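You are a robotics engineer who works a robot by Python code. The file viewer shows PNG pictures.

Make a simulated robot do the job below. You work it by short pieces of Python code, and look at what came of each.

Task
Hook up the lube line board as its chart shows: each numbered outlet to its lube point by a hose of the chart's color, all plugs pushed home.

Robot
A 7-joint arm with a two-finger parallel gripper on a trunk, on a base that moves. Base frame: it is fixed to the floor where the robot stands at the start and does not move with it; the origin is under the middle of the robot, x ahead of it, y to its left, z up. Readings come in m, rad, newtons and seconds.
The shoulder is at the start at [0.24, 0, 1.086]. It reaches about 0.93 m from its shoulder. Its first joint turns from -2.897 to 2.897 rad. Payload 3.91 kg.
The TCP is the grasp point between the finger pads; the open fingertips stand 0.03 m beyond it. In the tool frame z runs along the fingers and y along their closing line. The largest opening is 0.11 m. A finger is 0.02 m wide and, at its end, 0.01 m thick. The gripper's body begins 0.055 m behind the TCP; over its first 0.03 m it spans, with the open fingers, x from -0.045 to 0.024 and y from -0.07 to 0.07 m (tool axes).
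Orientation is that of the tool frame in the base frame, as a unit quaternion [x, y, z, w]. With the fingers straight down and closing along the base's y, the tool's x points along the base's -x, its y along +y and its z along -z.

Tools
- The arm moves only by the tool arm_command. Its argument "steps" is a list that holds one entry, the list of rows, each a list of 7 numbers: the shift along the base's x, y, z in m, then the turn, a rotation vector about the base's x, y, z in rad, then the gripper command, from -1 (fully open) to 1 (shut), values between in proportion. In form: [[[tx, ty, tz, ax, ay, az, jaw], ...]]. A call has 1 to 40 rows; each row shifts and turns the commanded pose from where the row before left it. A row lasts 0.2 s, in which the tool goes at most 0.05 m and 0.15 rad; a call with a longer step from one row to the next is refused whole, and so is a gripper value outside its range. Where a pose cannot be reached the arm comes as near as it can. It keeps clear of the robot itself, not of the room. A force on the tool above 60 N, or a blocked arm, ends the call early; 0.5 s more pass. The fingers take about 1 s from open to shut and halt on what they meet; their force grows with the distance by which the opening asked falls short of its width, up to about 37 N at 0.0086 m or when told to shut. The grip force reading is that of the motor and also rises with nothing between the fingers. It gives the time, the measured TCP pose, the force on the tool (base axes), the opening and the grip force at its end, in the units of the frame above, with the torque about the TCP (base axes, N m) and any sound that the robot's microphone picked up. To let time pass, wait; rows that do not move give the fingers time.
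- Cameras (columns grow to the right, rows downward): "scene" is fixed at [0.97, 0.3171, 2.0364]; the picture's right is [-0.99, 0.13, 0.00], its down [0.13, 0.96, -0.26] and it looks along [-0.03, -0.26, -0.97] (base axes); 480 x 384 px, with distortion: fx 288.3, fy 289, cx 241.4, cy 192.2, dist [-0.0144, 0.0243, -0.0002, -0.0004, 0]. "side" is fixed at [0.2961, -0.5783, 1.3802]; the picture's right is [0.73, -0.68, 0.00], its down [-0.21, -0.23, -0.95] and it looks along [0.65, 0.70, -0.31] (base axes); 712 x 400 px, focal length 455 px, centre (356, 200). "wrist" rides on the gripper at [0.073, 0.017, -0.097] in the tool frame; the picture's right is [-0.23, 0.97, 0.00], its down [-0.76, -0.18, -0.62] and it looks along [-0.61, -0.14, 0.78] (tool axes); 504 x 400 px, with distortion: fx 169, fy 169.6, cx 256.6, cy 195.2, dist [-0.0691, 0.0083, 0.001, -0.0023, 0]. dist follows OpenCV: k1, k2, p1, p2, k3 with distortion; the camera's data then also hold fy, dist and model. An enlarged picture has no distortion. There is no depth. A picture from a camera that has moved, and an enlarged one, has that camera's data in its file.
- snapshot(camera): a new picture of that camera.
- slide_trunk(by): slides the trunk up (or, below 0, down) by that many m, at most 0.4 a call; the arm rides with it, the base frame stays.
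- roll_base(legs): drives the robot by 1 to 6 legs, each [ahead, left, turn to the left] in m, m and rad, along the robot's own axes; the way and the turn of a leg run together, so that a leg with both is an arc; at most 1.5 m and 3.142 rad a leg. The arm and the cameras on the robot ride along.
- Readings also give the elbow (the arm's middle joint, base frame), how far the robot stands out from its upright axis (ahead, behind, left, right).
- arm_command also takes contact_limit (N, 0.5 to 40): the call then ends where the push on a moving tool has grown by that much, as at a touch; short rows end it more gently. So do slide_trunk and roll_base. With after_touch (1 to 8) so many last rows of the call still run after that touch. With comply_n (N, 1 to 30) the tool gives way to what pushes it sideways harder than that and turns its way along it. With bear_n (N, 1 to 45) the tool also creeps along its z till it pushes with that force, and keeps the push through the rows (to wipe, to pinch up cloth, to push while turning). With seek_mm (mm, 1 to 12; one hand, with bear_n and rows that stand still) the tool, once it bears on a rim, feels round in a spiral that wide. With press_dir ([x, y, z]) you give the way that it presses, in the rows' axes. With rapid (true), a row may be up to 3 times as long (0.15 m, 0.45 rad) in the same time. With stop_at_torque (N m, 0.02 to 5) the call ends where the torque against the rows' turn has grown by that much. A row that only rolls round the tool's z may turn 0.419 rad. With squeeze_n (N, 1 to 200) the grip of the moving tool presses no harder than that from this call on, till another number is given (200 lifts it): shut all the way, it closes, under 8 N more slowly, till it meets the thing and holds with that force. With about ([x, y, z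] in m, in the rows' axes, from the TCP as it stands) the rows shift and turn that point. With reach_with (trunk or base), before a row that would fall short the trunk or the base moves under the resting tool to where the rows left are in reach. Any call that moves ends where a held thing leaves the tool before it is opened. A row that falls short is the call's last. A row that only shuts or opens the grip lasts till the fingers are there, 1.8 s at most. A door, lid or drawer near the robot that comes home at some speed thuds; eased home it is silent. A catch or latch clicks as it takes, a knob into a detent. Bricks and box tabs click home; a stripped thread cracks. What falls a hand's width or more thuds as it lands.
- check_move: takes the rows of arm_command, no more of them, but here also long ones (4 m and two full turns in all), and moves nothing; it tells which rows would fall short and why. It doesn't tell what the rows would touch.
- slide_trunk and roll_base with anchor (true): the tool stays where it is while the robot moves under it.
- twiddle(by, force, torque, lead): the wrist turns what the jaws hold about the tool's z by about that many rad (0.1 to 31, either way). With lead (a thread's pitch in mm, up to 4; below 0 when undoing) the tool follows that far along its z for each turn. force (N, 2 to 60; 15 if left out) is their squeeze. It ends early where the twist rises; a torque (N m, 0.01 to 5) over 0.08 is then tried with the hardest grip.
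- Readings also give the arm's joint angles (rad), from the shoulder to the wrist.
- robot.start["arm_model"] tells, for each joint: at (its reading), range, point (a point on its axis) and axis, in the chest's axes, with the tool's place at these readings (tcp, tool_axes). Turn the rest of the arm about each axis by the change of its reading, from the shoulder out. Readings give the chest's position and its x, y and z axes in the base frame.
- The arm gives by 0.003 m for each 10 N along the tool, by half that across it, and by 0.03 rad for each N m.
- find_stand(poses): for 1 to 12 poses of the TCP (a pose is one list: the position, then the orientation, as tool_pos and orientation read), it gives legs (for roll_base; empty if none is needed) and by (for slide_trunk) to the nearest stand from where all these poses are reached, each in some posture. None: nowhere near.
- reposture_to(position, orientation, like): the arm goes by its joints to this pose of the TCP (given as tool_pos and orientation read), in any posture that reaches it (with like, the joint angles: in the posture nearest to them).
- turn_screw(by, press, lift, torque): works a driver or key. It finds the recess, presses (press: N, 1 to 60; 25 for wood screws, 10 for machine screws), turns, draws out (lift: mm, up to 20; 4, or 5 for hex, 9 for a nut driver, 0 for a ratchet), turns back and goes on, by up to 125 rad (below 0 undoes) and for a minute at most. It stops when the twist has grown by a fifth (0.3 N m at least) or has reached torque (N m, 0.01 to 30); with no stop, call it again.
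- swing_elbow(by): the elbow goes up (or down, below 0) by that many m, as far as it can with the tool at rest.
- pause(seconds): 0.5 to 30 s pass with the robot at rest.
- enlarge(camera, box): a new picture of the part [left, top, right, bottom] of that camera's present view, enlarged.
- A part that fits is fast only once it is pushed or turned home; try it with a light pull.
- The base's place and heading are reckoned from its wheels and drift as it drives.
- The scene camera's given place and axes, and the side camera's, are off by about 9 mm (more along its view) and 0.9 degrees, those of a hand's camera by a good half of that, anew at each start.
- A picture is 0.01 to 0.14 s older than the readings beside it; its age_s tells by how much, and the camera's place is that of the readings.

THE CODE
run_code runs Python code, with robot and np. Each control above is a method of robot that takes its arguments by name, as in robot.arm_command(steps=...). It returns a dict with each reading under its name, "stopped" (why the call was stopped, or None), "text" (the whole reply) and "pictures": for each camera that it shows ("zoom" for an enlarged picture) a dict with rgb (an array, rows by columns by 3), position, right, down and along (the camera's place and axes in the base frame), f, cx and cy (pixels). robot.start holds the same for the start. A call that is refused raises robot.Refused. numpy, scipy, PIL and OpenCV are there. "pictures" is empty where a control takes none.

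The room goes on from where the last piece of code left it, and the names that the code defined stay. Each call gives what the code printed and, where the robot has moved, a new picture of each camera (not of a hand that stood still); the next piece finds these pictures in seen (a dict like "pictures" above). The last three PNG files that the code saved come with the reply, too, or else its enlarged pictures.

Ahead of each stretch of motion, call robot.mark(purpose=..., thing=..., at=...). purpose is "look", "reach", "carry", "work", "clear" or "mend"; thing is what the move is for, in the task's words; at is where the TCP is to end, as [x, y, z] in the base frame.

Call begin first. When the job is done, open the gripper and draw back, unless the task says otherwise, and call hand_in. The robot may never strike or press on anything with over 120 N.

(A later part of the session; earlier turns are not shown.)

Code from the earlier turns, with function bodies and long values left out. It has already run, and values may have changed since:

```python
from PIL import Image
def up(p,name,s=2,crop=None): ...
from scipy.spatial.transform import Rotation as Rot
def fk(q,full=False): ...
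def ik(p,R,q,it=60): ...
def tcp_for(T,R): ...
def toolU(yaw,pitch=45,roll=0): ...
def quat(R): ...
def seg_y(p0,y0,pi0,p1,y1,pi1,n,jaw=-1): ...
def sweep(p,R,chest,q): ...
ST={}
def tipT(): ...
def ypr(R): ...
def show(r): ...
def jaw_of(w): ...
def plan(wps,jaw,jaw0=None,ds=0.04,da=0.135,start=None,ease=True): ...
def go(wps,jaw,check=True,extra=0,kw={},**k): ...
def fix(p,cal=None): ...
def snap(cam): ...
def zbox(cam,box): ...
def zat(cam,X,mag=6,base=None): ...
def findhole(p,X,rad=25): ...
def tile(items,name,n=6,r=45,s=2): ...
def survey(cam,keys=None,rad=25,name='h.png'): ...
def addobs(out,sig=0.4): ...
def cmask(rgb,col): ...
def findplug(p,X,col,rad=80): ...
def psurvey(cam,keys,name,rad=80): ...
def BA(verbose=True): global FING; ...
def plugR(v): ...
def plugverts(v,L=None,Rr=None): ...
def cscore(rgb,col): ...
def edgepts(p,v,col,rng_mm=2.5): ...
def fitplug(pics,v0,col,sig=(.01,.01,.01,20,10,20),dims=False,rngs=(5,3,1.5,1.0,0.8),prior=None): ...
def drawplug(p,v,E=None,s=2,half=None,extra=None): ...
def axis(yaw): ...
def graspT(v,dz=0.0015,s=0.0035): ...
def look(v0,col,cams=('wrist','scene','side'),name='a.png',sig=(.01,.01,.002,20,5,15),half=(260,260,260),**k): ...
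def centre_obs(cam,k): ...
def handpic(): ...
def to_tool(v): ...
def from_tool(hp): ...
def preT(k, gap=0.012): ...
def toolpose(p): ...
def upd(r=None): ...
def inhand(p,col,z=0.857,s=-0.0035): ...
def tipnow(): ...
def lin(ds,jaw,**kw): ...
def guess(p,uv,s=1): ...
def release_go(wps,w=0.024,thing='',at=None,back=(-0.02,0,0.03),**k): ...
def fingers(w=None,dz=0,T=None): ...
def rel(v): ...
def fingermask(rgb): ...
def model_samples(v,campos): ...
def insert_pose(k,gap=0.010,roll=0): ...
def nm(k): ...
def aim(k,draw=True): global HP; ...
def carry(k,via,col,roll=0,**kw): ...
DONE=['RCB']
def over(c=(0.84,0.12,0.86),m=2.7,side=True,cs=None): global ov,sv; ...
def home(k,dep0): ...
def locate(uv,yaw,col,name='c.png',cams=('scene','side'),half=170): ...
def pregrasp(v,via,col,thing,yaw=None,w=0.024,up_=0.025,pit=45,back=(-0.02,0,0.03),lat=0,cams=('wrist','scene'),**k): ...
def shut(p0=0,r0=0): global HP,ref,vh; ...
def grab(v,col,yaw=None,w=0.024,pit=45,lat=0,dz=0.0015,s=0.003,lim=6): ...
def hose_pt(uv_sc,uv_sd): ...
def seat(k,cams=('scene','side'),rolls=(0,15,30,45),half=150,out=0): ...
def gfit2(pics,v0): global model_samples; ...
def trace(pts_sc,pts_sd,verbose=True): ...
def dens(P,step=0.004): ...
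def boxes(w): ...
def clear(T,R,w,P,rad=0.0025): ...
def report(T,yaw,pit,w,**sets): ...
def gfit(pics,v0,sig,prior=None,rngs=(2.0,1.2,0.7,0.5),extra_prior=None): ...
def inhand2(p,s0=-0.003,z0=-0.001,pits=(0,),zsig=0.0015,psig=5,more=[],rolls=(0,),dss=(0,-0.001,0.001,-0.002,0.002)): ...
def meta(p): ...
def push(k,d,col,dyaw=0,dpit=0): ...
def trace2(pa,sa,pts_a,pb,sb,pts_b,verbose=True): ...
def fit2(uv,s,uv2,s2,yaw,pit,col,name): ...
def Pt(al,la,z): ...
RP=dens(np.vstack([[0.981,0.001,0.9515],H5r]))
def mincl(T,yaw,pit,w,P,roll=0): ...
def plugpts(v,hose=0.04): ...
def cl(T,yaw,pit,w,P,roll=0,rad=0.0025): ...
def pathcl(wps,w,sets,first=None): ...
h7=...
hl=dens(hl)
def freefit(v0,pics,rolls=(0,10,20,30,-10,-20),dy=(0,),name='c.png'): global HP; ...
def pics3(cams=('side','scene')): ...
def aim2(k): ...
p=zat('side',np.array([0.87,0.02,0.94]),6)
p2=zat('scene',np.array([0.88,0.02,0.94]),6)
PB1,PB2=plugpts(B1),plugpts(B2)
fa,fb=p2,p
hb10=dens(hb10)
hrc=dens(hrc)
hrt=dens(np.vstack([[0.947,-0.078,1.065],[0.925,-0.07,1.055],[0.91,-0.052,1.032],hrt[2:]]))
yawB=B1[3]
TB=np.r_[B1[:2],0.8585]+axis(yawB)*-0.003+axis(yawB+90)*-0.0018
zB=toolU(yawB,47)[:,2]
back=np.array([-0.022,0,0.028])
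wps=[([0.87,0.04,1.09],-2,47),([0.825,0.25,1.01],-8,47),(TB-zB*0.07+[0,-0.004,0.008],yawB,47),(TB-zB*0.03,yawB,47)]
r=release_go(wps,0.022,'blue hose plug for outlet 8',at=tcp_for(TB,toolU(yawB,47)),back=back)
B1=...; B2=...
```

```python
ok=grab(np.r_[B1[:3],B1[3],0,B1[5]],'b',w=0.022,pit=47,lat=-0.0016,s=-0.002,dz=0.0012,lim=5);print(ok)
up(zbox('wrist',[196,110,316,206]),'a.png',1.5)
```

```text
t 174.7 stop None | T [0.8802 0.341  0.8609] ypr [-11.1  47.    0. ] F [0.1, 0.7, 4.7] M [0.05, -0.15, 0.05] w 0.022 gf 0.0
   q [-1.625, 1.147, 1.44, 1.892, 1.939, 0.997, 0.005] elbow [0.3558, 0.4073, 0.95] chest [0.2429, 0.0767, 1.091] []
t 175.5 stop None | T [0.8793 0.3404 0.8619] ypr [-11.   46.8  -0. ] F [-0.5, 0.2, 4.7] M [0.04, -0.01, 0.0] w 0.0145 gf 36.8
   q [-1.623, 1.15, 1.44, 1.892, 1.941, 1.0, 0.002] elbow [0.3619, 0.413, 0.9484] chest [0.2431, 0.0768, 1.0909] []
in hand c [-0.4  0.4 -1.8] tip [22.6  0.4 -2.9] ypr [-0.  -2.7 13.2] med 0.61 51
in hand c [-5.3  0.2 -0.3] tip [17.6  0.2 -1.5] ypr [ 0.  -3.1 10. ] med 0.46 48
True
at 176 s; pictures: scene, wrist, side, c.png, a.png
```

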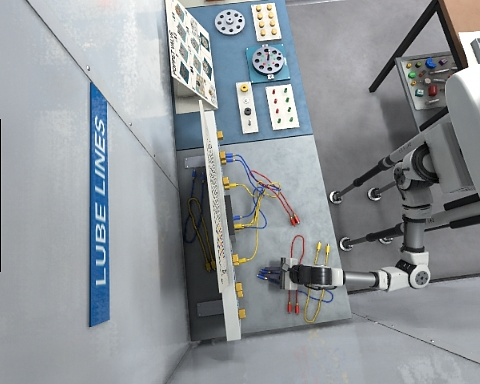

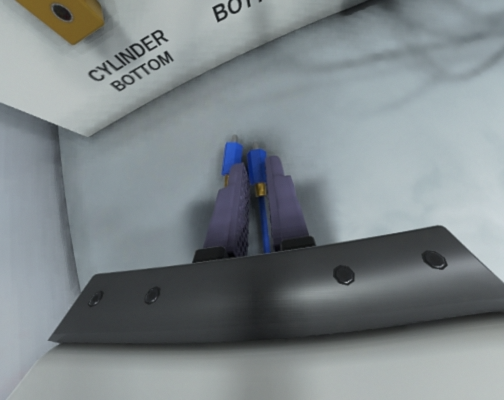

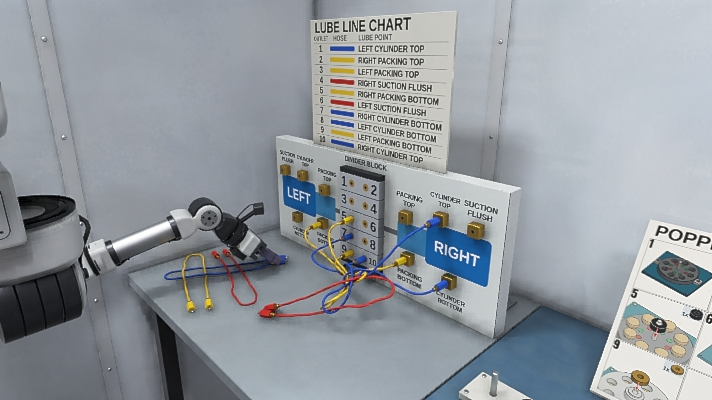

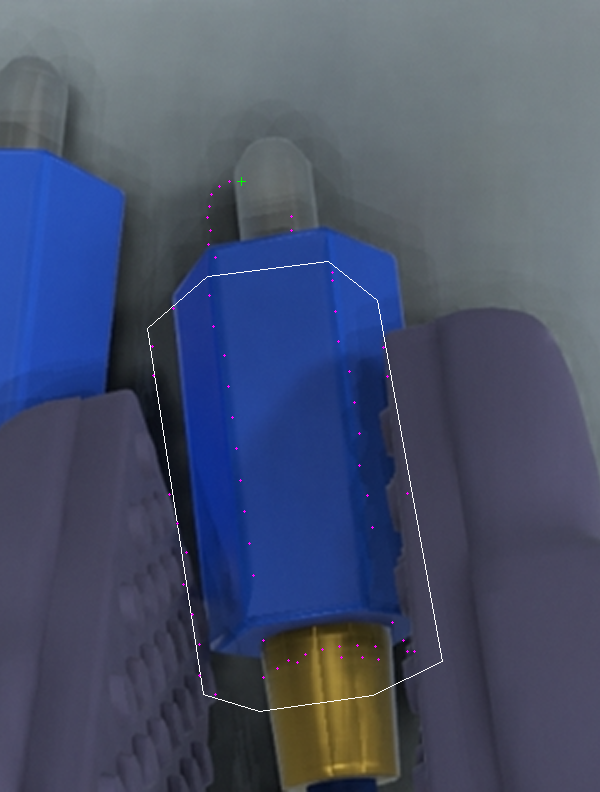

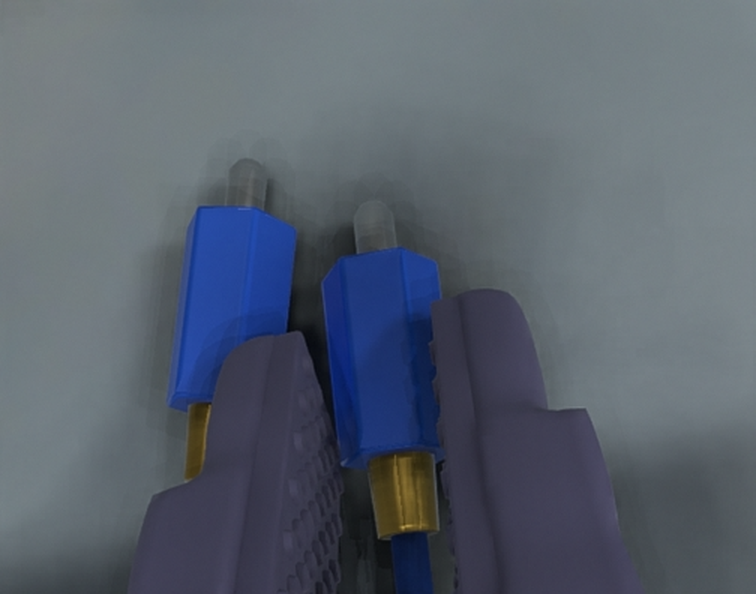

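```python
y0=ypr(ST['R'])[0];v0=np.r_[tipT()+axis(y0)*0.003+[0,0,-0.004],y0,0,0]
HP=(ST['R'].T@(v0[:3]-ST['p']),ST['R'].T@plugR(v0))
HP,vh=freefit(v0,pics3(),rolls=(0,6,-6),name='a.png')
over((0.88,0.12,0.93),3.6)
```

```text
fit [  0.8824   0.3393   0.8566 -14.371    0.6747   1.4584] rel [ 3.2 -0.4 -5.3] med 0.49 213
at 176 s; pictures: a.png, b.png
```

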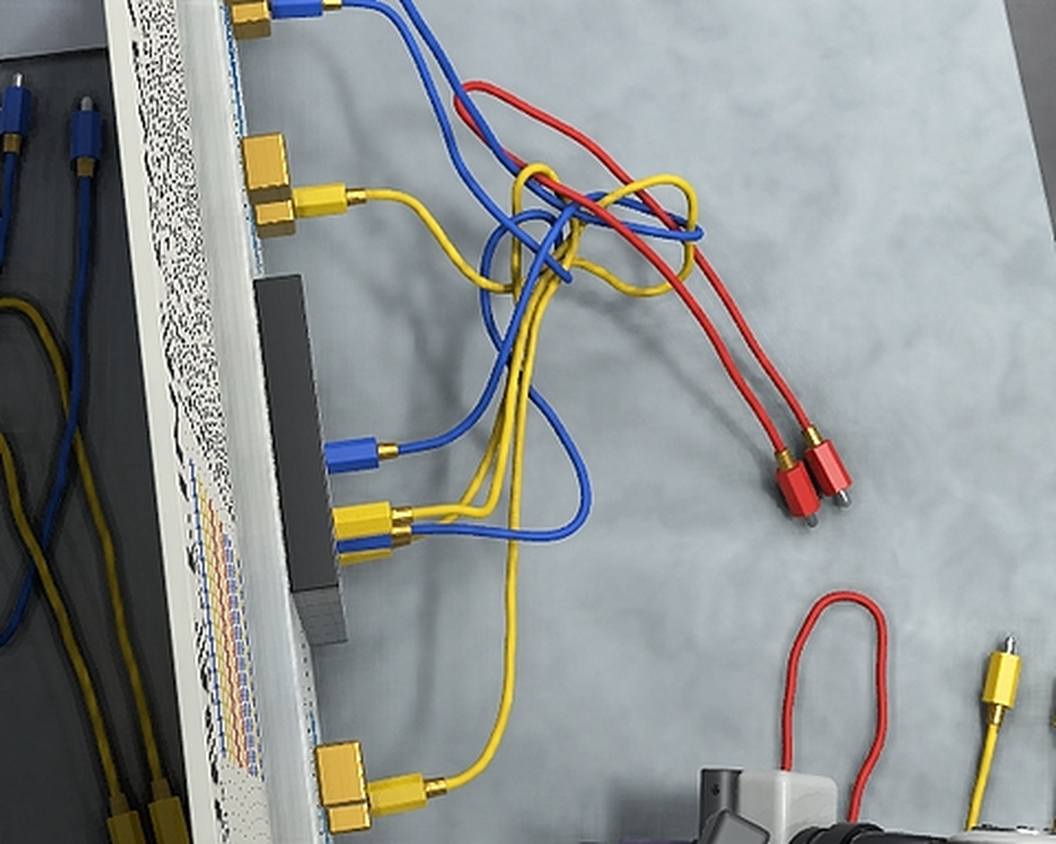

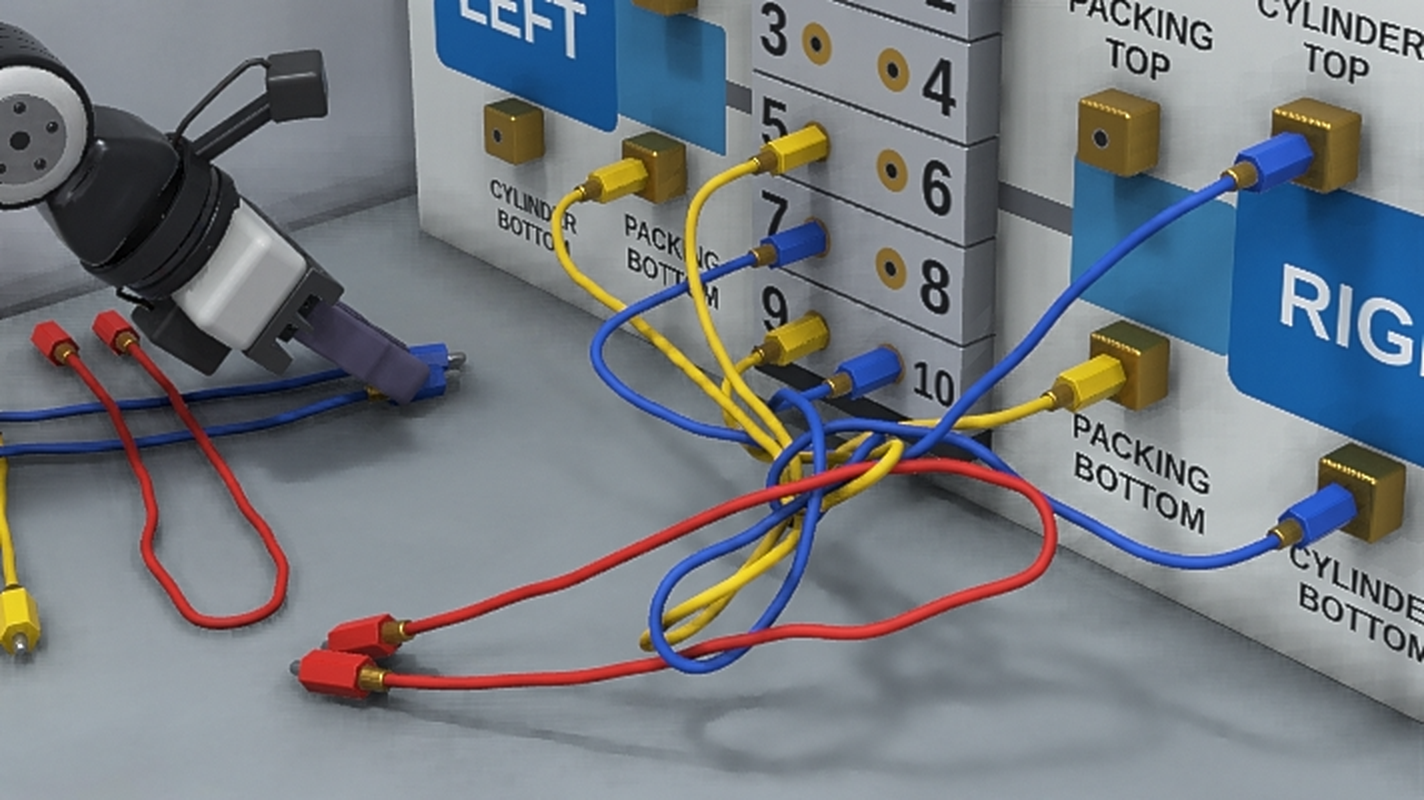

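```python
robot.mark(purpose='mend',thing='deeper grip on blue hose plug',at=list(ST['p']+axis(y0-90)*0.008+axis(y0)*0.006+[0,0,-0.003]))
s1=axis(y0-90)*0.009
r=upd(robot.arm_command(steps=[[list(s1)+[0,0,0,1.0],[0,0,0,0,0,0,jaw_of(0.021)]]]));show(r)
vv=from_tool(HP);print(vv.round(4))
v,_=look(np.r_[vv[:2],0.857,vv[3],0,0],'b',cams=('wrist','side'),name='a.png',sig=(.004,.004,.0007,8,3,12),rngs=(2,1.5,1,.8))
print((rel(v)*1000).round(1))
```

```text
t 176.4 stop None | T [0.8794 0.3316 0.8582] ypr [-11.   46.9  -0.5] F [0.1, -0.2, -0.3] M [-0.02, 0.0, 0.01] w 0.0215 gf 0.2
   q [-1.623, 1.141, 1.447, 1.909, 1.957, 1.0, -0.024] elbow [0.3591, 0.404, 0.946] chest [0.2433, 0.0768, 1.0908] []
[  0.8824   0.3305   0.8529 -14.3026   0.8521   1.0015]
plug [  0.8812   0.3311   0.8566 -18.2074  -3.9279  -3.6328] sd [0.0001 0.     0.0003 0.2357 1.129  0.7676] rms 1.18 [63, 17]
[ 1.9 -0.1 -1.6]
at 176 s; pictures: scene, wrist, side, a.png
```

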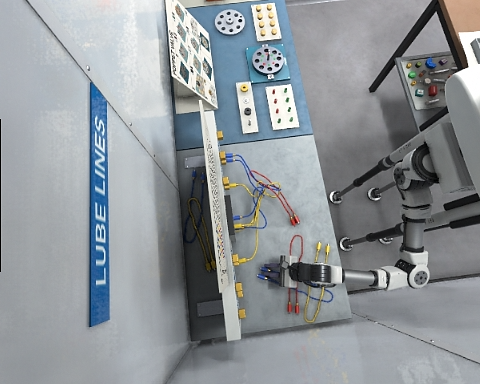

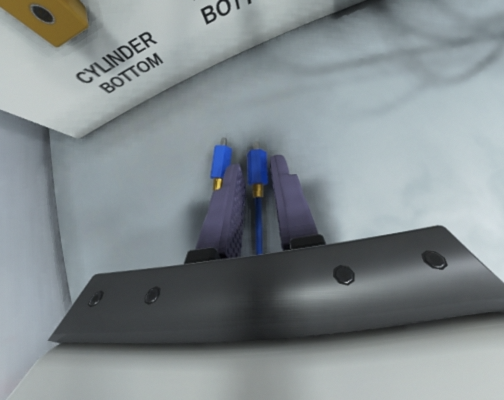

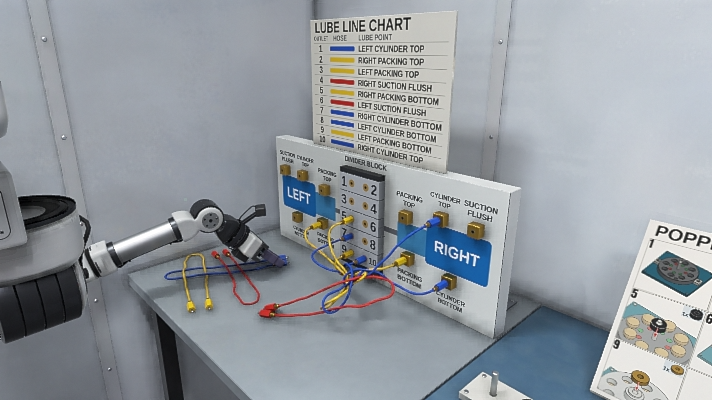

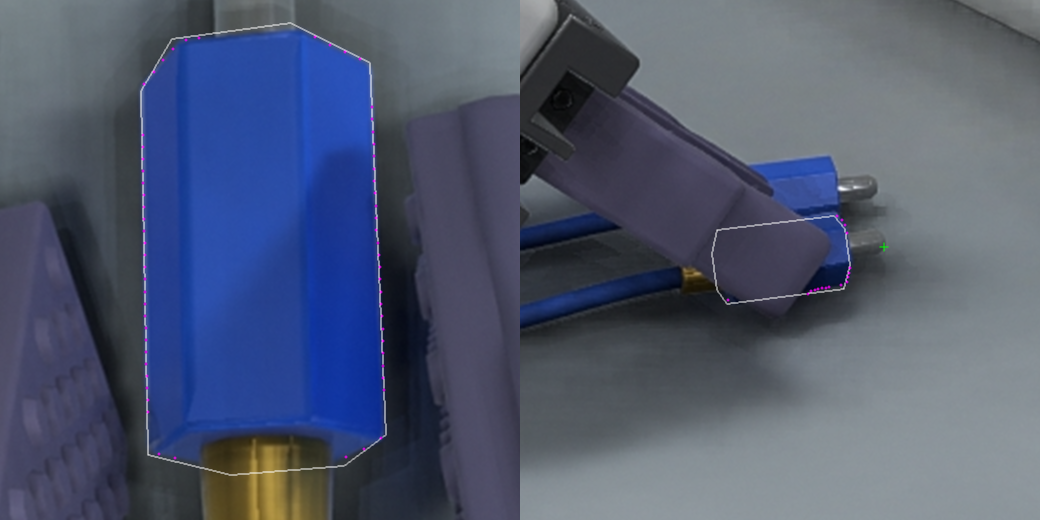

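```python
r=upd(robot.arm_command(steps=[[list(axis(y0)*0.003)+[0,0,0,jaw_of(0.0215)],[0,0,0,0,0,0,1.0]]]));show(r)
def sethp(v0):
    global HP;HP=(ST['R'].T@(v0[:3]-ST['p']),ST['R'].T@plugR(v0))
v0=np.r_[tipT()+axis(y0)*-0.001+[0,0,-0.0016],y0,0,0];sethp(v0)
HP,vh=freefit(v0,pics3(),rolls=(0,8,-8),name='c.png')
h5=dens([(0.98,0.169,1.0),(0.944,0.169,0.999),(0.925,0.168,0.995),(0.912,0.163,0.984),(0.903,0.148,0.97),(0.896,0.125,0.955),(0.888,0.095,0.943),(0.878,0.068,0.94),(0.862,0.045,0.935)])
def rolltab(k,sets,rolls=(-30,-15,0,15,25,35,45,60)):
  for roll in rolls:
    T,yw,pt,ro=insert_pose(k,gap=-0.010,roll=roll);R=toolU(yw,pt,ro);hc=T-0.085*R[:,2]
    s='roll %d housing %s '%(roll,hc.round(3))
    for gap in(-0.01,0.01):
        T=insert_pose(k,gap=gap,roll=roll)[0]
        for n,P in sets.items():
            c,kk=cl(T,yw,pt,0.024 if gap<0 else 0.014,P,ro)
            if c<0.012:s+=' %s %.0f %s;'%(n,c*1000,kk)
        s+=' || '
    print(s)
rolltab('8',dict(h5=h5,h7=h7,hb10=hb10,hrc=hrc,hrt=hrt,RP=RP))
```

```text
t 177.3 stop None | T [0.881  0.3309 0.8601] ypr [-10.9  46.8  -0.5] F [0.1, 0.1, 0.1] M [0.0, -0.03, 0.0] w 0.0146 gf 36.9
   q [-1.616, 1.143, 1.445, 1.906, 1.958, 1.0, -0.028] elbow [0.3607, 0.4049, 0.9439] chest [0.2434, 0.0769, 1.0908] []
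fit [  0.8822   0.3309   0.8576 -10.2251   1.459    2.9232] rel [ 1.2  0.2 -2.5] med 0.63 163
roll -30 housing [0.906 0.154 1.011]  h5 -9 finL; ||  h5 -5 finL; || 
roll -15 housing [0.906 0.139 1.017]  h5 3 finL; ||  h5 1 finL; || 
roll 0 housing [0.906 0.123 1.019]  ||  h5 9 finL; || 
roll 15 housing [0.906 0.107 1.016]  ||  || 
roll 25 housing [0.906 0.097 1.013]  ||  || 
roll 35 housing [0.906 0.088 1.007]  hb10 11 housing; ||  hb10 1 housing; || 
roll 45 housing [0.906 0.079 1.   ]  hb10 1 housing; hrc 4 housing; ||  h5 11 housing; hb10 -8 housing; hrc 3 housing; || 
roll 60 housing [0.906 0.069 0.987]  h5 8 housing; hb10 -14 wrist; hrc -13 housing; hrt -4 cam; ||  h5 -4 housing; hb10 -21 housing; hrc -14 housing; hrt -13 cam; ||
at 177 s; pictures: scene, wrist, side, c.png
```

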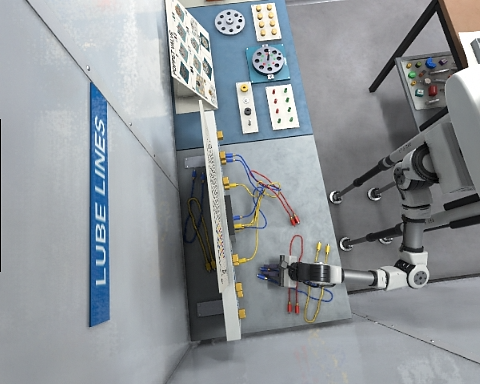

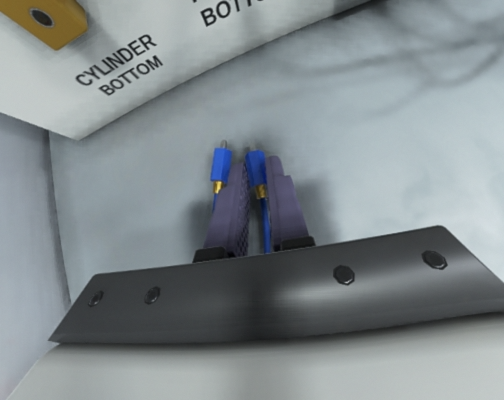

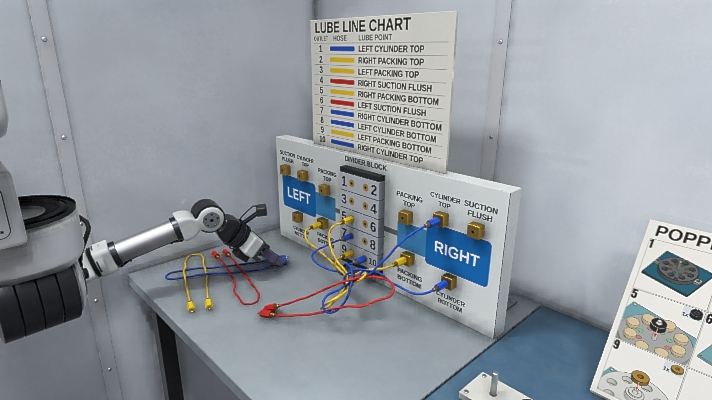

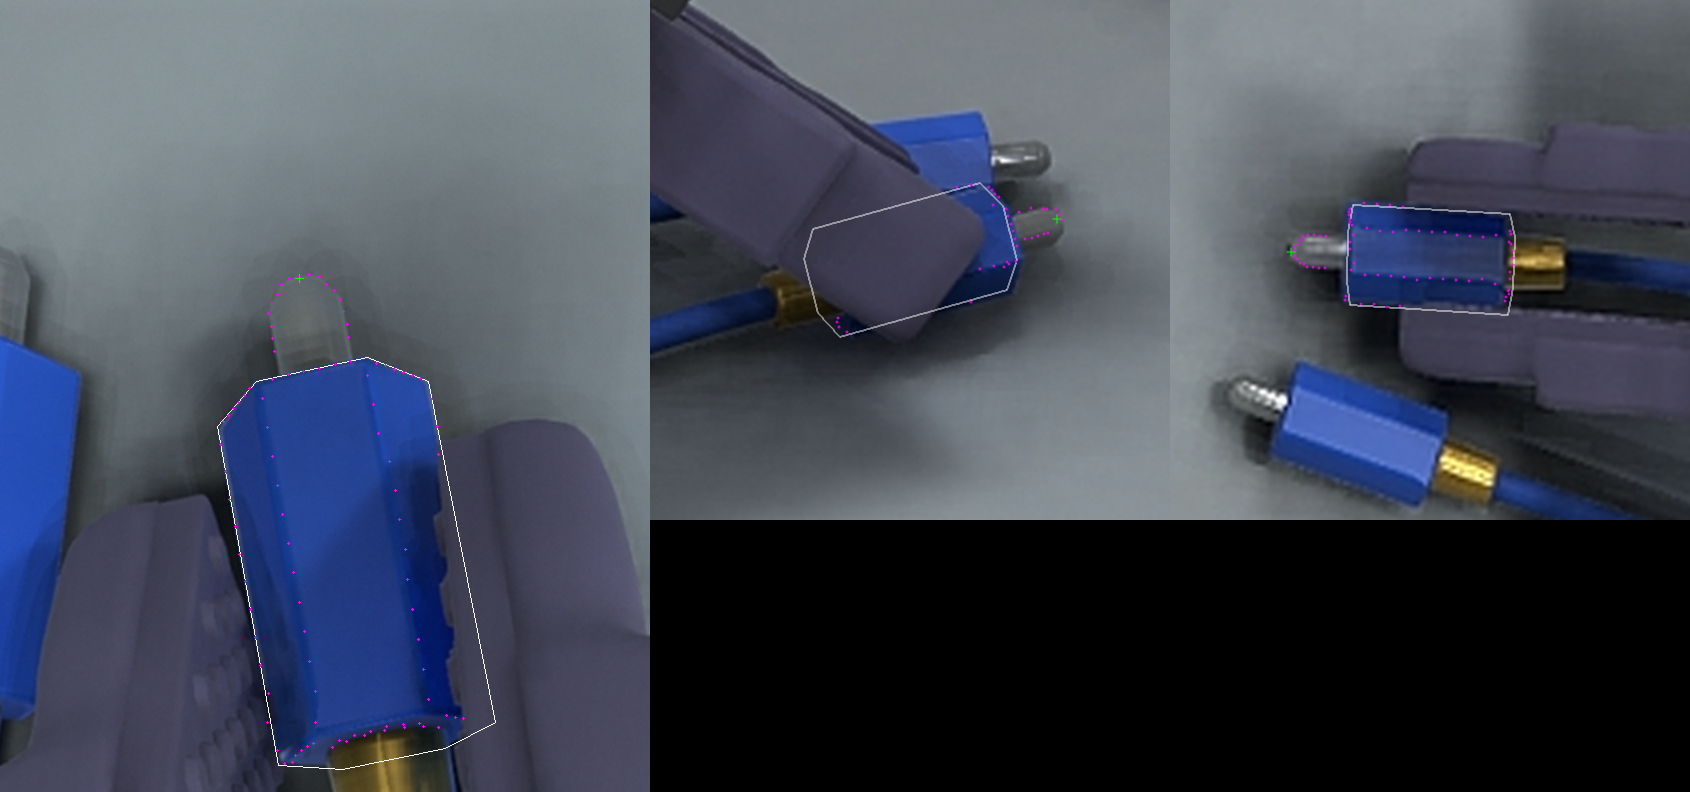

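```python
print([k for k in ST['r'].keys()]);print({k:v for k,v in ST['r'].items() if 'chest' in k})
def simarm(rows,every=3):
    r=ST['r'];q=ST['q'].copy();p0,R0=fk(q);Rc=ST['R']@R0.T;tc=ST['p']-Rc@p0;p,R=ST['p'].copy(),ST['R'].copy()
    for i,row in enumerate(rows):
        p=p+row[:3];R=Rot.from_rotvec(row[3:6]).as_matrix()@R
        q,e=ik(Rc.T@(p-tc),Rc.T@R,q);pts=fk(q,True)[2]@Rc.T+tc
        if i%every==0 or i==len(rows)-1: print(i,'tcp',p.round(3),'elbow',pts[3].round(3),'wrist',pts[5].round(3),'q',q.round(2),'' if e<1e-3 else 'ERR %.3f'%e)
ip=insert_pose('8',roll=15)
via=[([0.872,0.315,0.895],-10,46,0),([0.85,0.235,0.975],-5,46,6),([0.872,0.15,1.012],0,46,13),([0.922,0.12,0.988],ip[1],ip[2],15)]
rows=plan(via+[ip],1.0,ds=0.03,da=0.11);simarm(rows,2)
pathcl(via+[ip],0.014,dict(h5=h5,h7=h7,hl=hl,hb10=hb10))
```

```text
['stopped', 'text', 'time', 'tool_pos', 'orientation', 'contact_force', 'moment', 'width', 'grip_force', 'joint angles', 'elbow', "joints allow a turn about the tool's z of", 'trunk travel left (down, up)', 'robot x, y, heading', 'stands out', 'chest position', 'chest axes', 'pictures']
{'chest position': [0.2434, 0.0769, 1.0908], 'chest axes': [[1.0, 0.0034, 0.0], [-0.0034, 1.0, 0.0], [0.0, 0.0, 1.0]]}
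0 tcp [0.856 0.329 0.897] elbow [0.362 0.41  0.954] wrist [0.71  0.357 1.038] q [-1.61  1.17  1.43  1.94  1.96  1.03 -0.07] 
2 tcp [0.842 0.297 0.944] elbow [0.366 0.419 0.978] wrist [0.696 0.316 1.086] q [-1.6   1.23  1.37  2.08  2.    1.12 -0.26] 
4 tcp [0.83  0.252 0.984] elbow [0.385 0.425 1.005] wrist [0.682 0.256 1.126] q [-1.54  1.31  1.33  2.21  2.09  1.24 -0.48] 
6 tcp [0.832 0.199 1.015] elbow [0.437 0.422 1.041] wrist [0.684 0.184 1.155] q [-1.4   1.4   1.29  2.28  2.17  1.39 -0.71] 
8 tcp [0.85  0.146 1.032] elbow [0.503 0.4   1.076] wrist [0.703 0.113 1.171] q [-1.2   1.5   1.3   2.26  2.23  1.54 -0.87] 
10 tcp [0.897 0.115 1.011] elbow [0.551 0.371 1.078] wrist [0.751 0.078 1.15 ] q [-1.05  1.52  1.37  2.12  2.31  1.52 -0.9 ] 
12 tcp [0.925 0.117 0.979] elbow [0.561 0.363 1.063] wrist [0.779 0.08  1.118] q [-1.01  1.48  1.44  2.04  2.38  1.46 -0.88] 
h5 14.8 finL [ 0.946  0.122  0.959 -0.176 45.352 15.   ]
h7 28.3 tipL [ 0.946  0.122  0.959 -0.176 45.352 15.   ]
hl 43.9 tipR [ 0.86   0.285  0.933 -8.138 46.     1.919]
hb10 24.1 housing [ 0.946  0.122  0.959 -0.176 45.352 15.   ]
at 177 s; pictures: none, as the robot has not moved
```

```python
d=carry('8',via,'blue',roll=15)
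HP,vh=freefit(from_tool(HP),pics3(),rolls=(from_tool(HP)[5],),name='c.png');d=aim2('8')
over((0.8,0.26,0.88),2.7)
```

```text
t 180.3 stop None | T [0.9471 0.124  0.9586] ypr [-0.3 45.3 15.1] F [0.8, 0.3, -0.3] M [-0.02, -0.02, -0.02] w 0.0146 gf 36.8
   q [-1.016, 1.475, 1.436, 2.037, 2.377, 1.457, -0.871] elbow [0.5592, 0.363, 1.061] chest [0.2434, 0.0769, 1.0908] []
hole-tip mm [ 8.8 -1.6  0.1] by map [ 9.2 -1.6  0.1] plug ypr [ 0.4  0.2 18.6]
fit [ 0.948   0.1241  0.957   0.629  -0.7749 16.2763] rel [ 0.9  0.1 -1.6] med 0.56 169
hole-tip: wrist [ 9.1 -0.8 -0.5] map [ 9.5 -1.  -0.3]
at 181 s; pictures: scene, wrist, side, c.png, a.png, b.png
```

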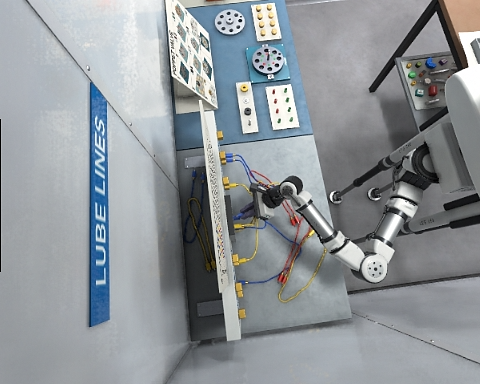

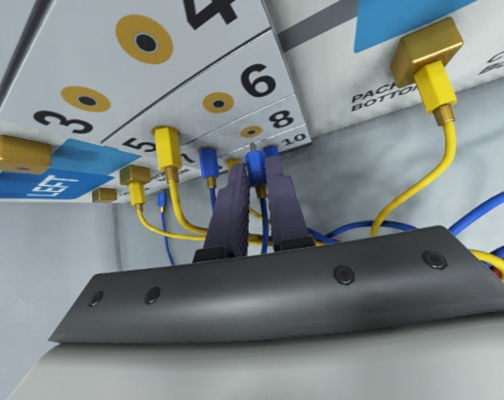

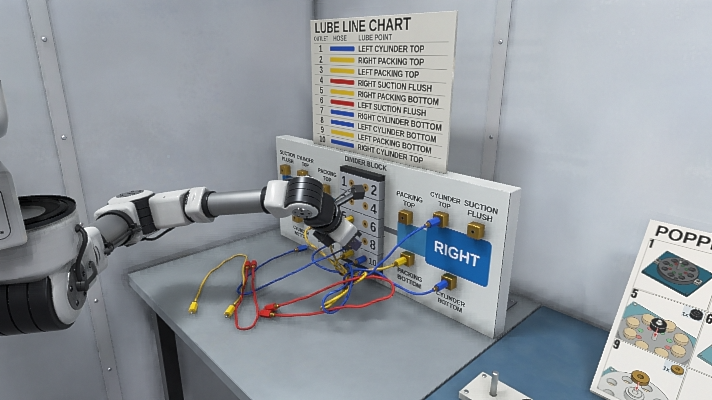

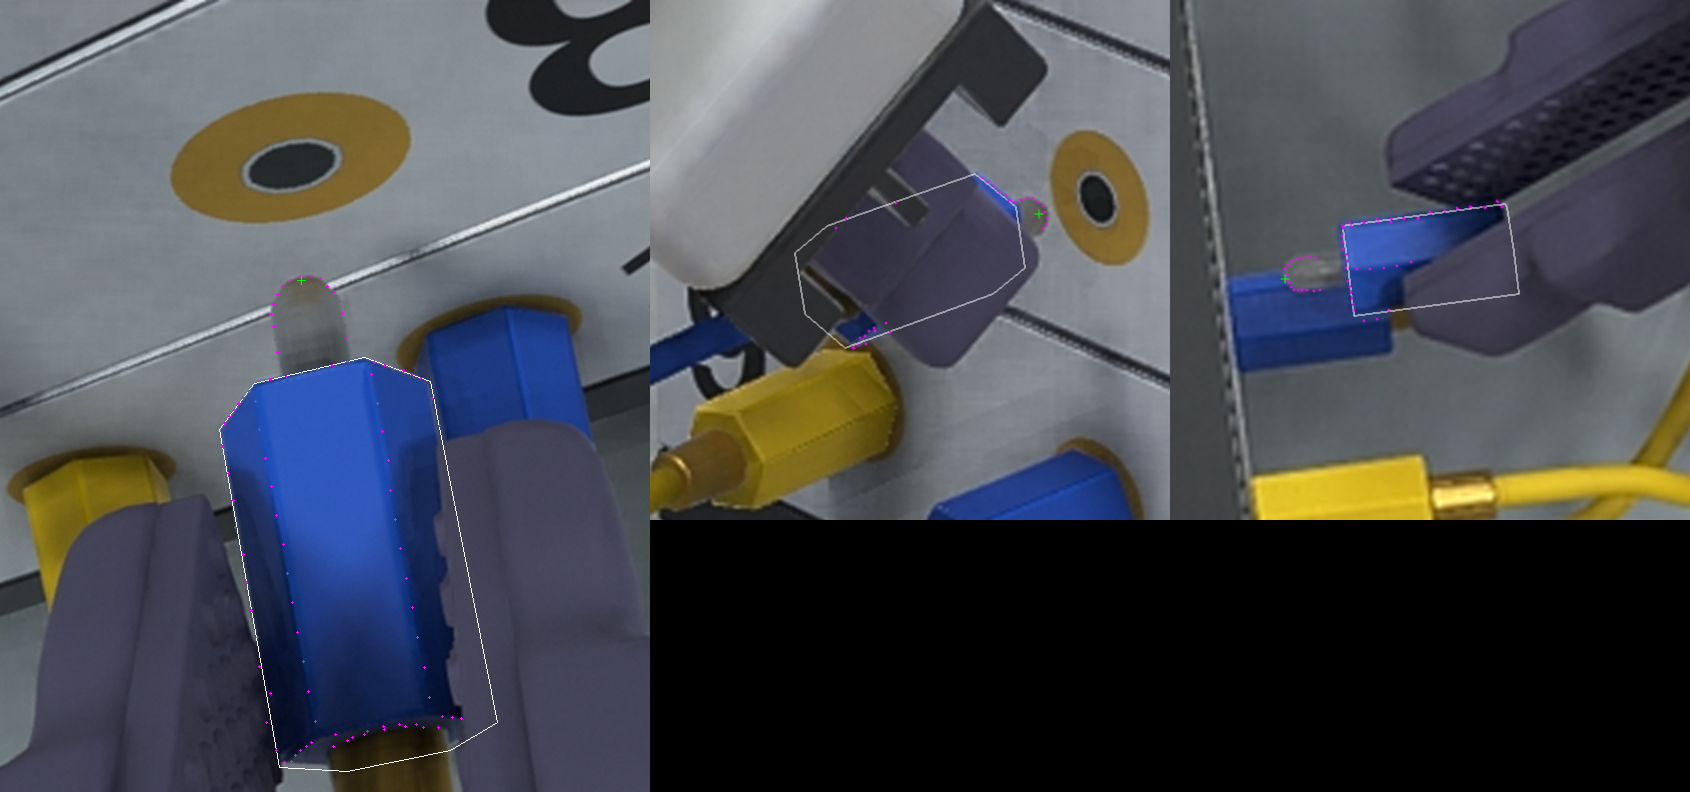

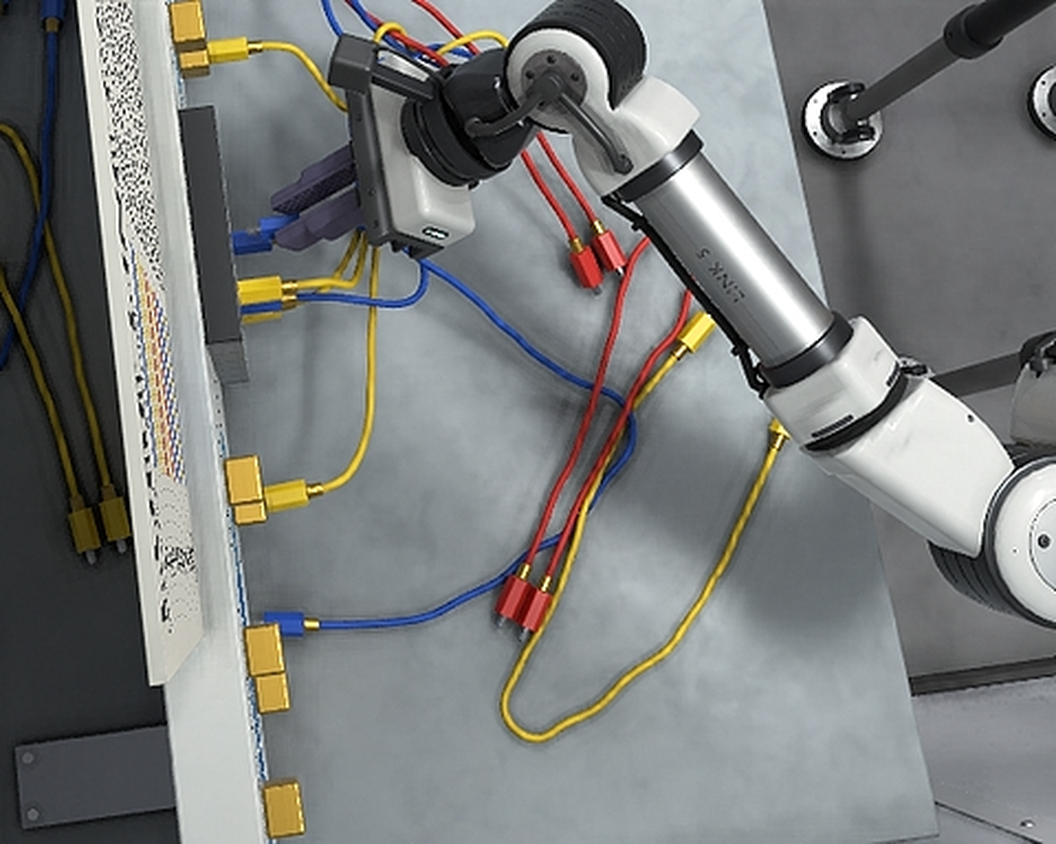

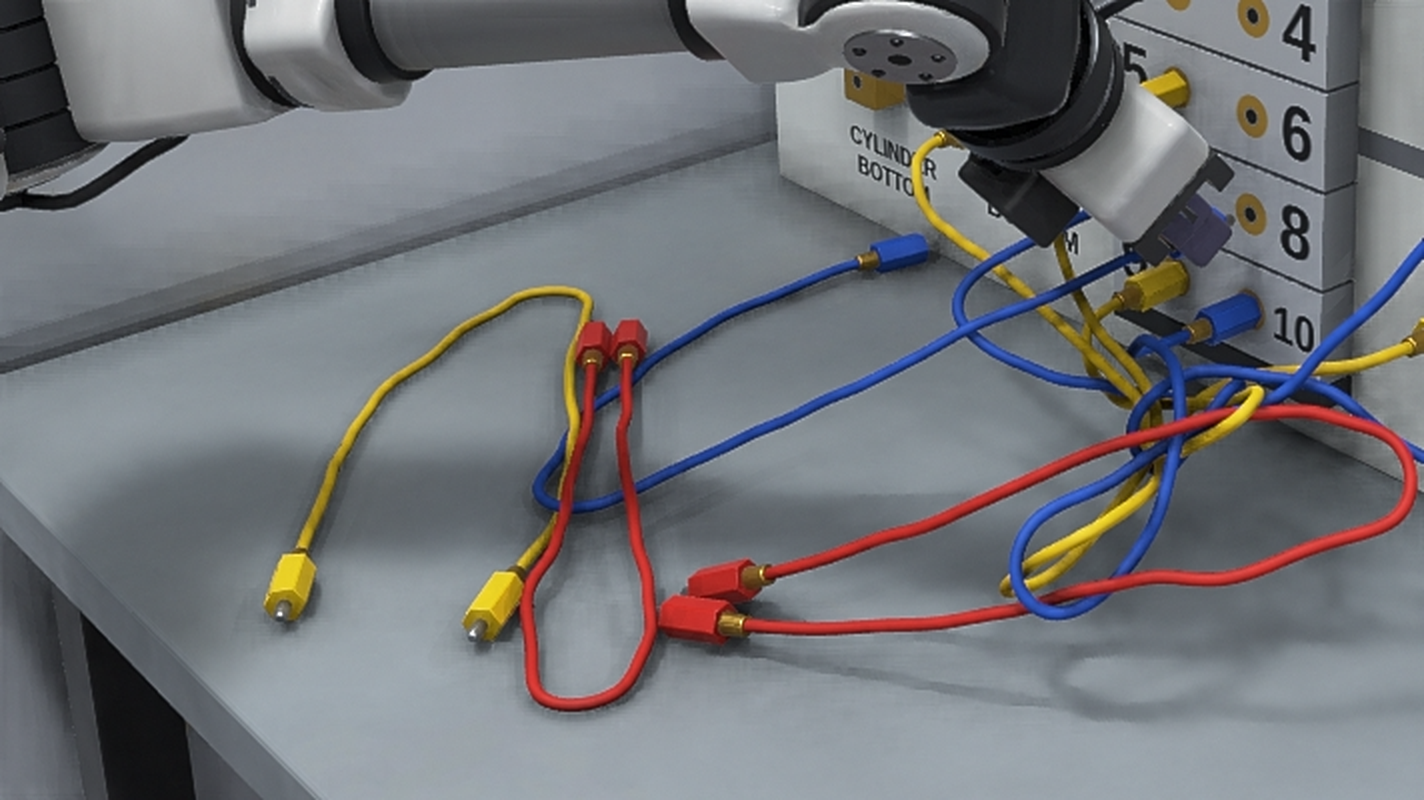

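```python
ok=push('8',d+[0.0002,-0.0001,0.0002],'blue');print(ok,DONE)
over((0.86,0.3,0.88),4)
```

```text
t 181.7 stop None | T [0.9598 0.1227 0.9584] ypr [-0.2 45.  15.2] F [-6.2, 0.5, -1.4] M [-0.02, 0.13, 0.05] w 0.0146 gf 37.0
   q [-0.988, 1.477, 1.435, 1.99, 2.372, 1.445, -0.857] elbow [0.5684, 0.3601, 1.0633] chest [0.2429, 0.0769, 1.0909] []
   depth 3.4
t 182.8 stop None | T [0.9668 0.1227 0.9582] ypr [-0.2 44.3 15.2] F [-23.2, 1.4, -1.9] M [0.04, 0.46, 0.24] w 0.0146 gf 36.8
   q [-0.969, 1.482, 1.433, 1.953, 2.358, 1.445, -0.845] elbow [0.5753, 0.3568, 1.0612] chest [0.243, 0.0764, 1.0914] [('heard', 'snap')]
   >> heard: snap
   depth 10.4 snap True
t 183.7 stop None | T [0.9655 0.1223 0.9576] ypr [-0.3 45.8 15. ] F [7.5, 0.3, -0.1] M [-0.01, -0.2, -0.03] w 0.0146 gf 37.0
   q [-0.986, 1.473, 1.438, 1.979, 2.388, 1.429, -0.855] elbow [0.57, 0.3571, 1.0606] chest [0.2438, 0.0763, 1.0902] []
   pull 7.5 depth 9.1
True ['RCB', 'LPB', '9', '7', 'RPB', '5', '10', 'RCT', '8']
at 184 s; pictures: scene, wrist, side, in.png, a.png, b.png
```

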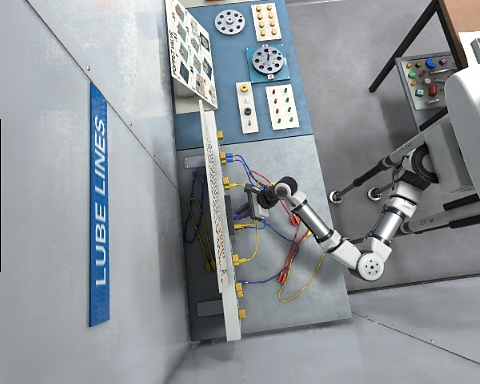

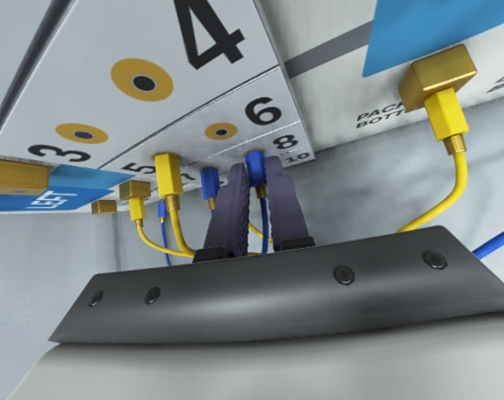

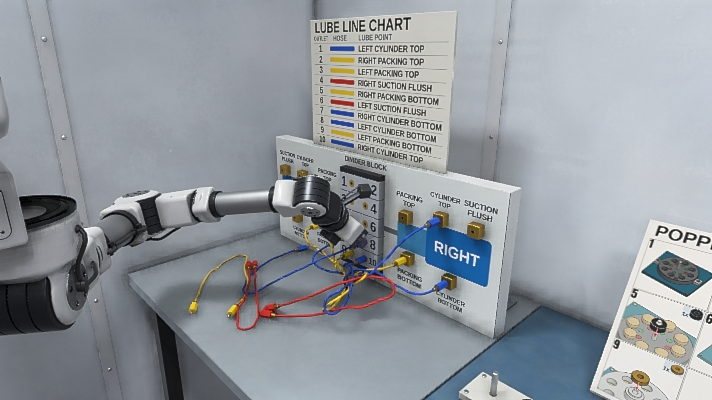

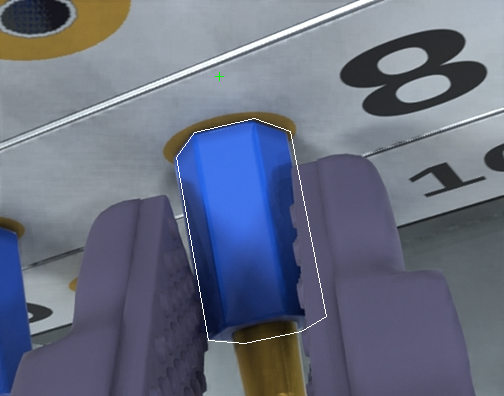

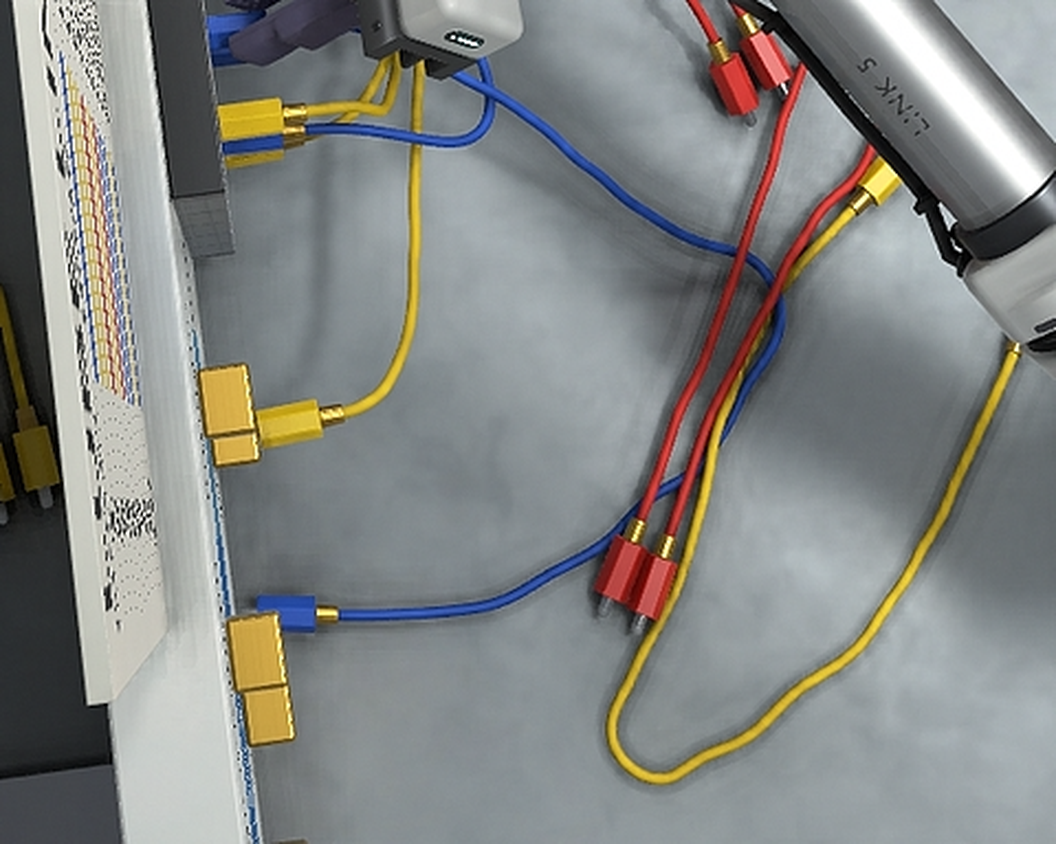

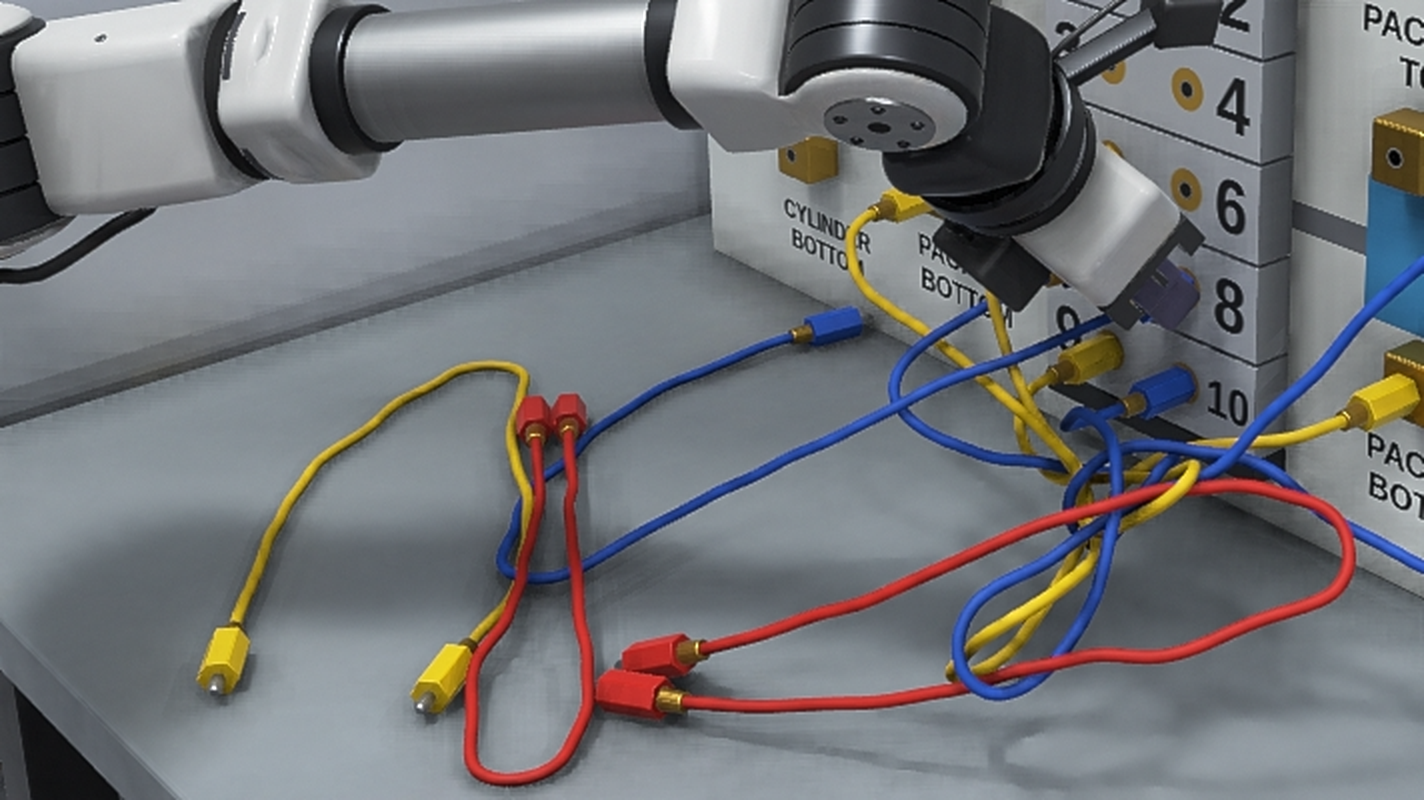

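```python
B2=locate((287,613),-7,'b',name='a.png')
yawB=B2[3];TB=np.r_[B2[:2],0.8585]+axis(yawB)*0.002
zB=toolU(yawB,47)[:,2];back=-ST['R'][:,2]*0.035
hl2=dens([(0.978,0.291,0.951),(0.943,0.29,0.95),(0.92,0.28,0.945),(0.906,0.247,0.938),(0.898,0.16,0.932),(0.888,0.1,0.93)])
wps=[([0.895,0.15,1.035],-2,46,8),([0.865,0.29,1.01],-5,47,0),([0.885,0.375,0.94],yawB,47),(TB-zB*0.03,yawB,47)]
pathcl(wps,0.024,dict(h5=h5,h7=h7,hl=hl2),first=back)
r=release_go(wps,0.024,'second blue plug of hose 8',at=tcp_for(TB,toolU(yawB,47)),back=back)
if r:
    B2,_=look(B2,'b',cams=('wrist','side'),name='b.png',sig=(.004,.004,.0007,8,3,12),rngs=(2,1.5,1,.8))
    vv,im=seat('8');Image.fromarray(im).save('c.png')
```

```text
plug [  0.9764   0.3688   0.8575  -7.0449  -1.2575 -12.1154] sd [0.0002 0.0001 0.0001 0.7873 0.6125 1.26  ] rms 0.51 [49, 61]
h5 21.3 tipL [ 0.924  0.121  1.001 -0.592 45.788 13.814]
h7 22.2 tipL [ 0.966  0.122  0.958 -0.327 45.754 15.019]
hl 45.0 housing [ 0.957  0.371  0.879 -7.045 47.     0.   ]
opened 0.0242
t 188.1 stop None | T [0.9534 0.3699 0.8772] ypr [-7.1 46.6  0. ] F [0.1, -0.6, 1.0] M [-0.01, -0.01, 0.0] w 0.0242 gf 0.0
   q [-1.401, 1.155, 1.295, 1.635, 1.976, 1.037, 0.012] elbow [0.4344, 0.4008, 0.9552] chest [0.2427, 0.0766, 1.0913] []
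plug [  0.977    0.3691   0.8573  -8.0661  -1.7205 -10.1791] sd [0.0001 0.     0.0001 0.1958 0.5912 0.4291] rms 0.7 [63, 55]
8 front-hole mm [-0.1  0.2  0. ] ypr [-0.   1.7 19. ] med 0.26 155
at 188 s; pictures: scene, wrist, side, a.png, b.png, c.png
```

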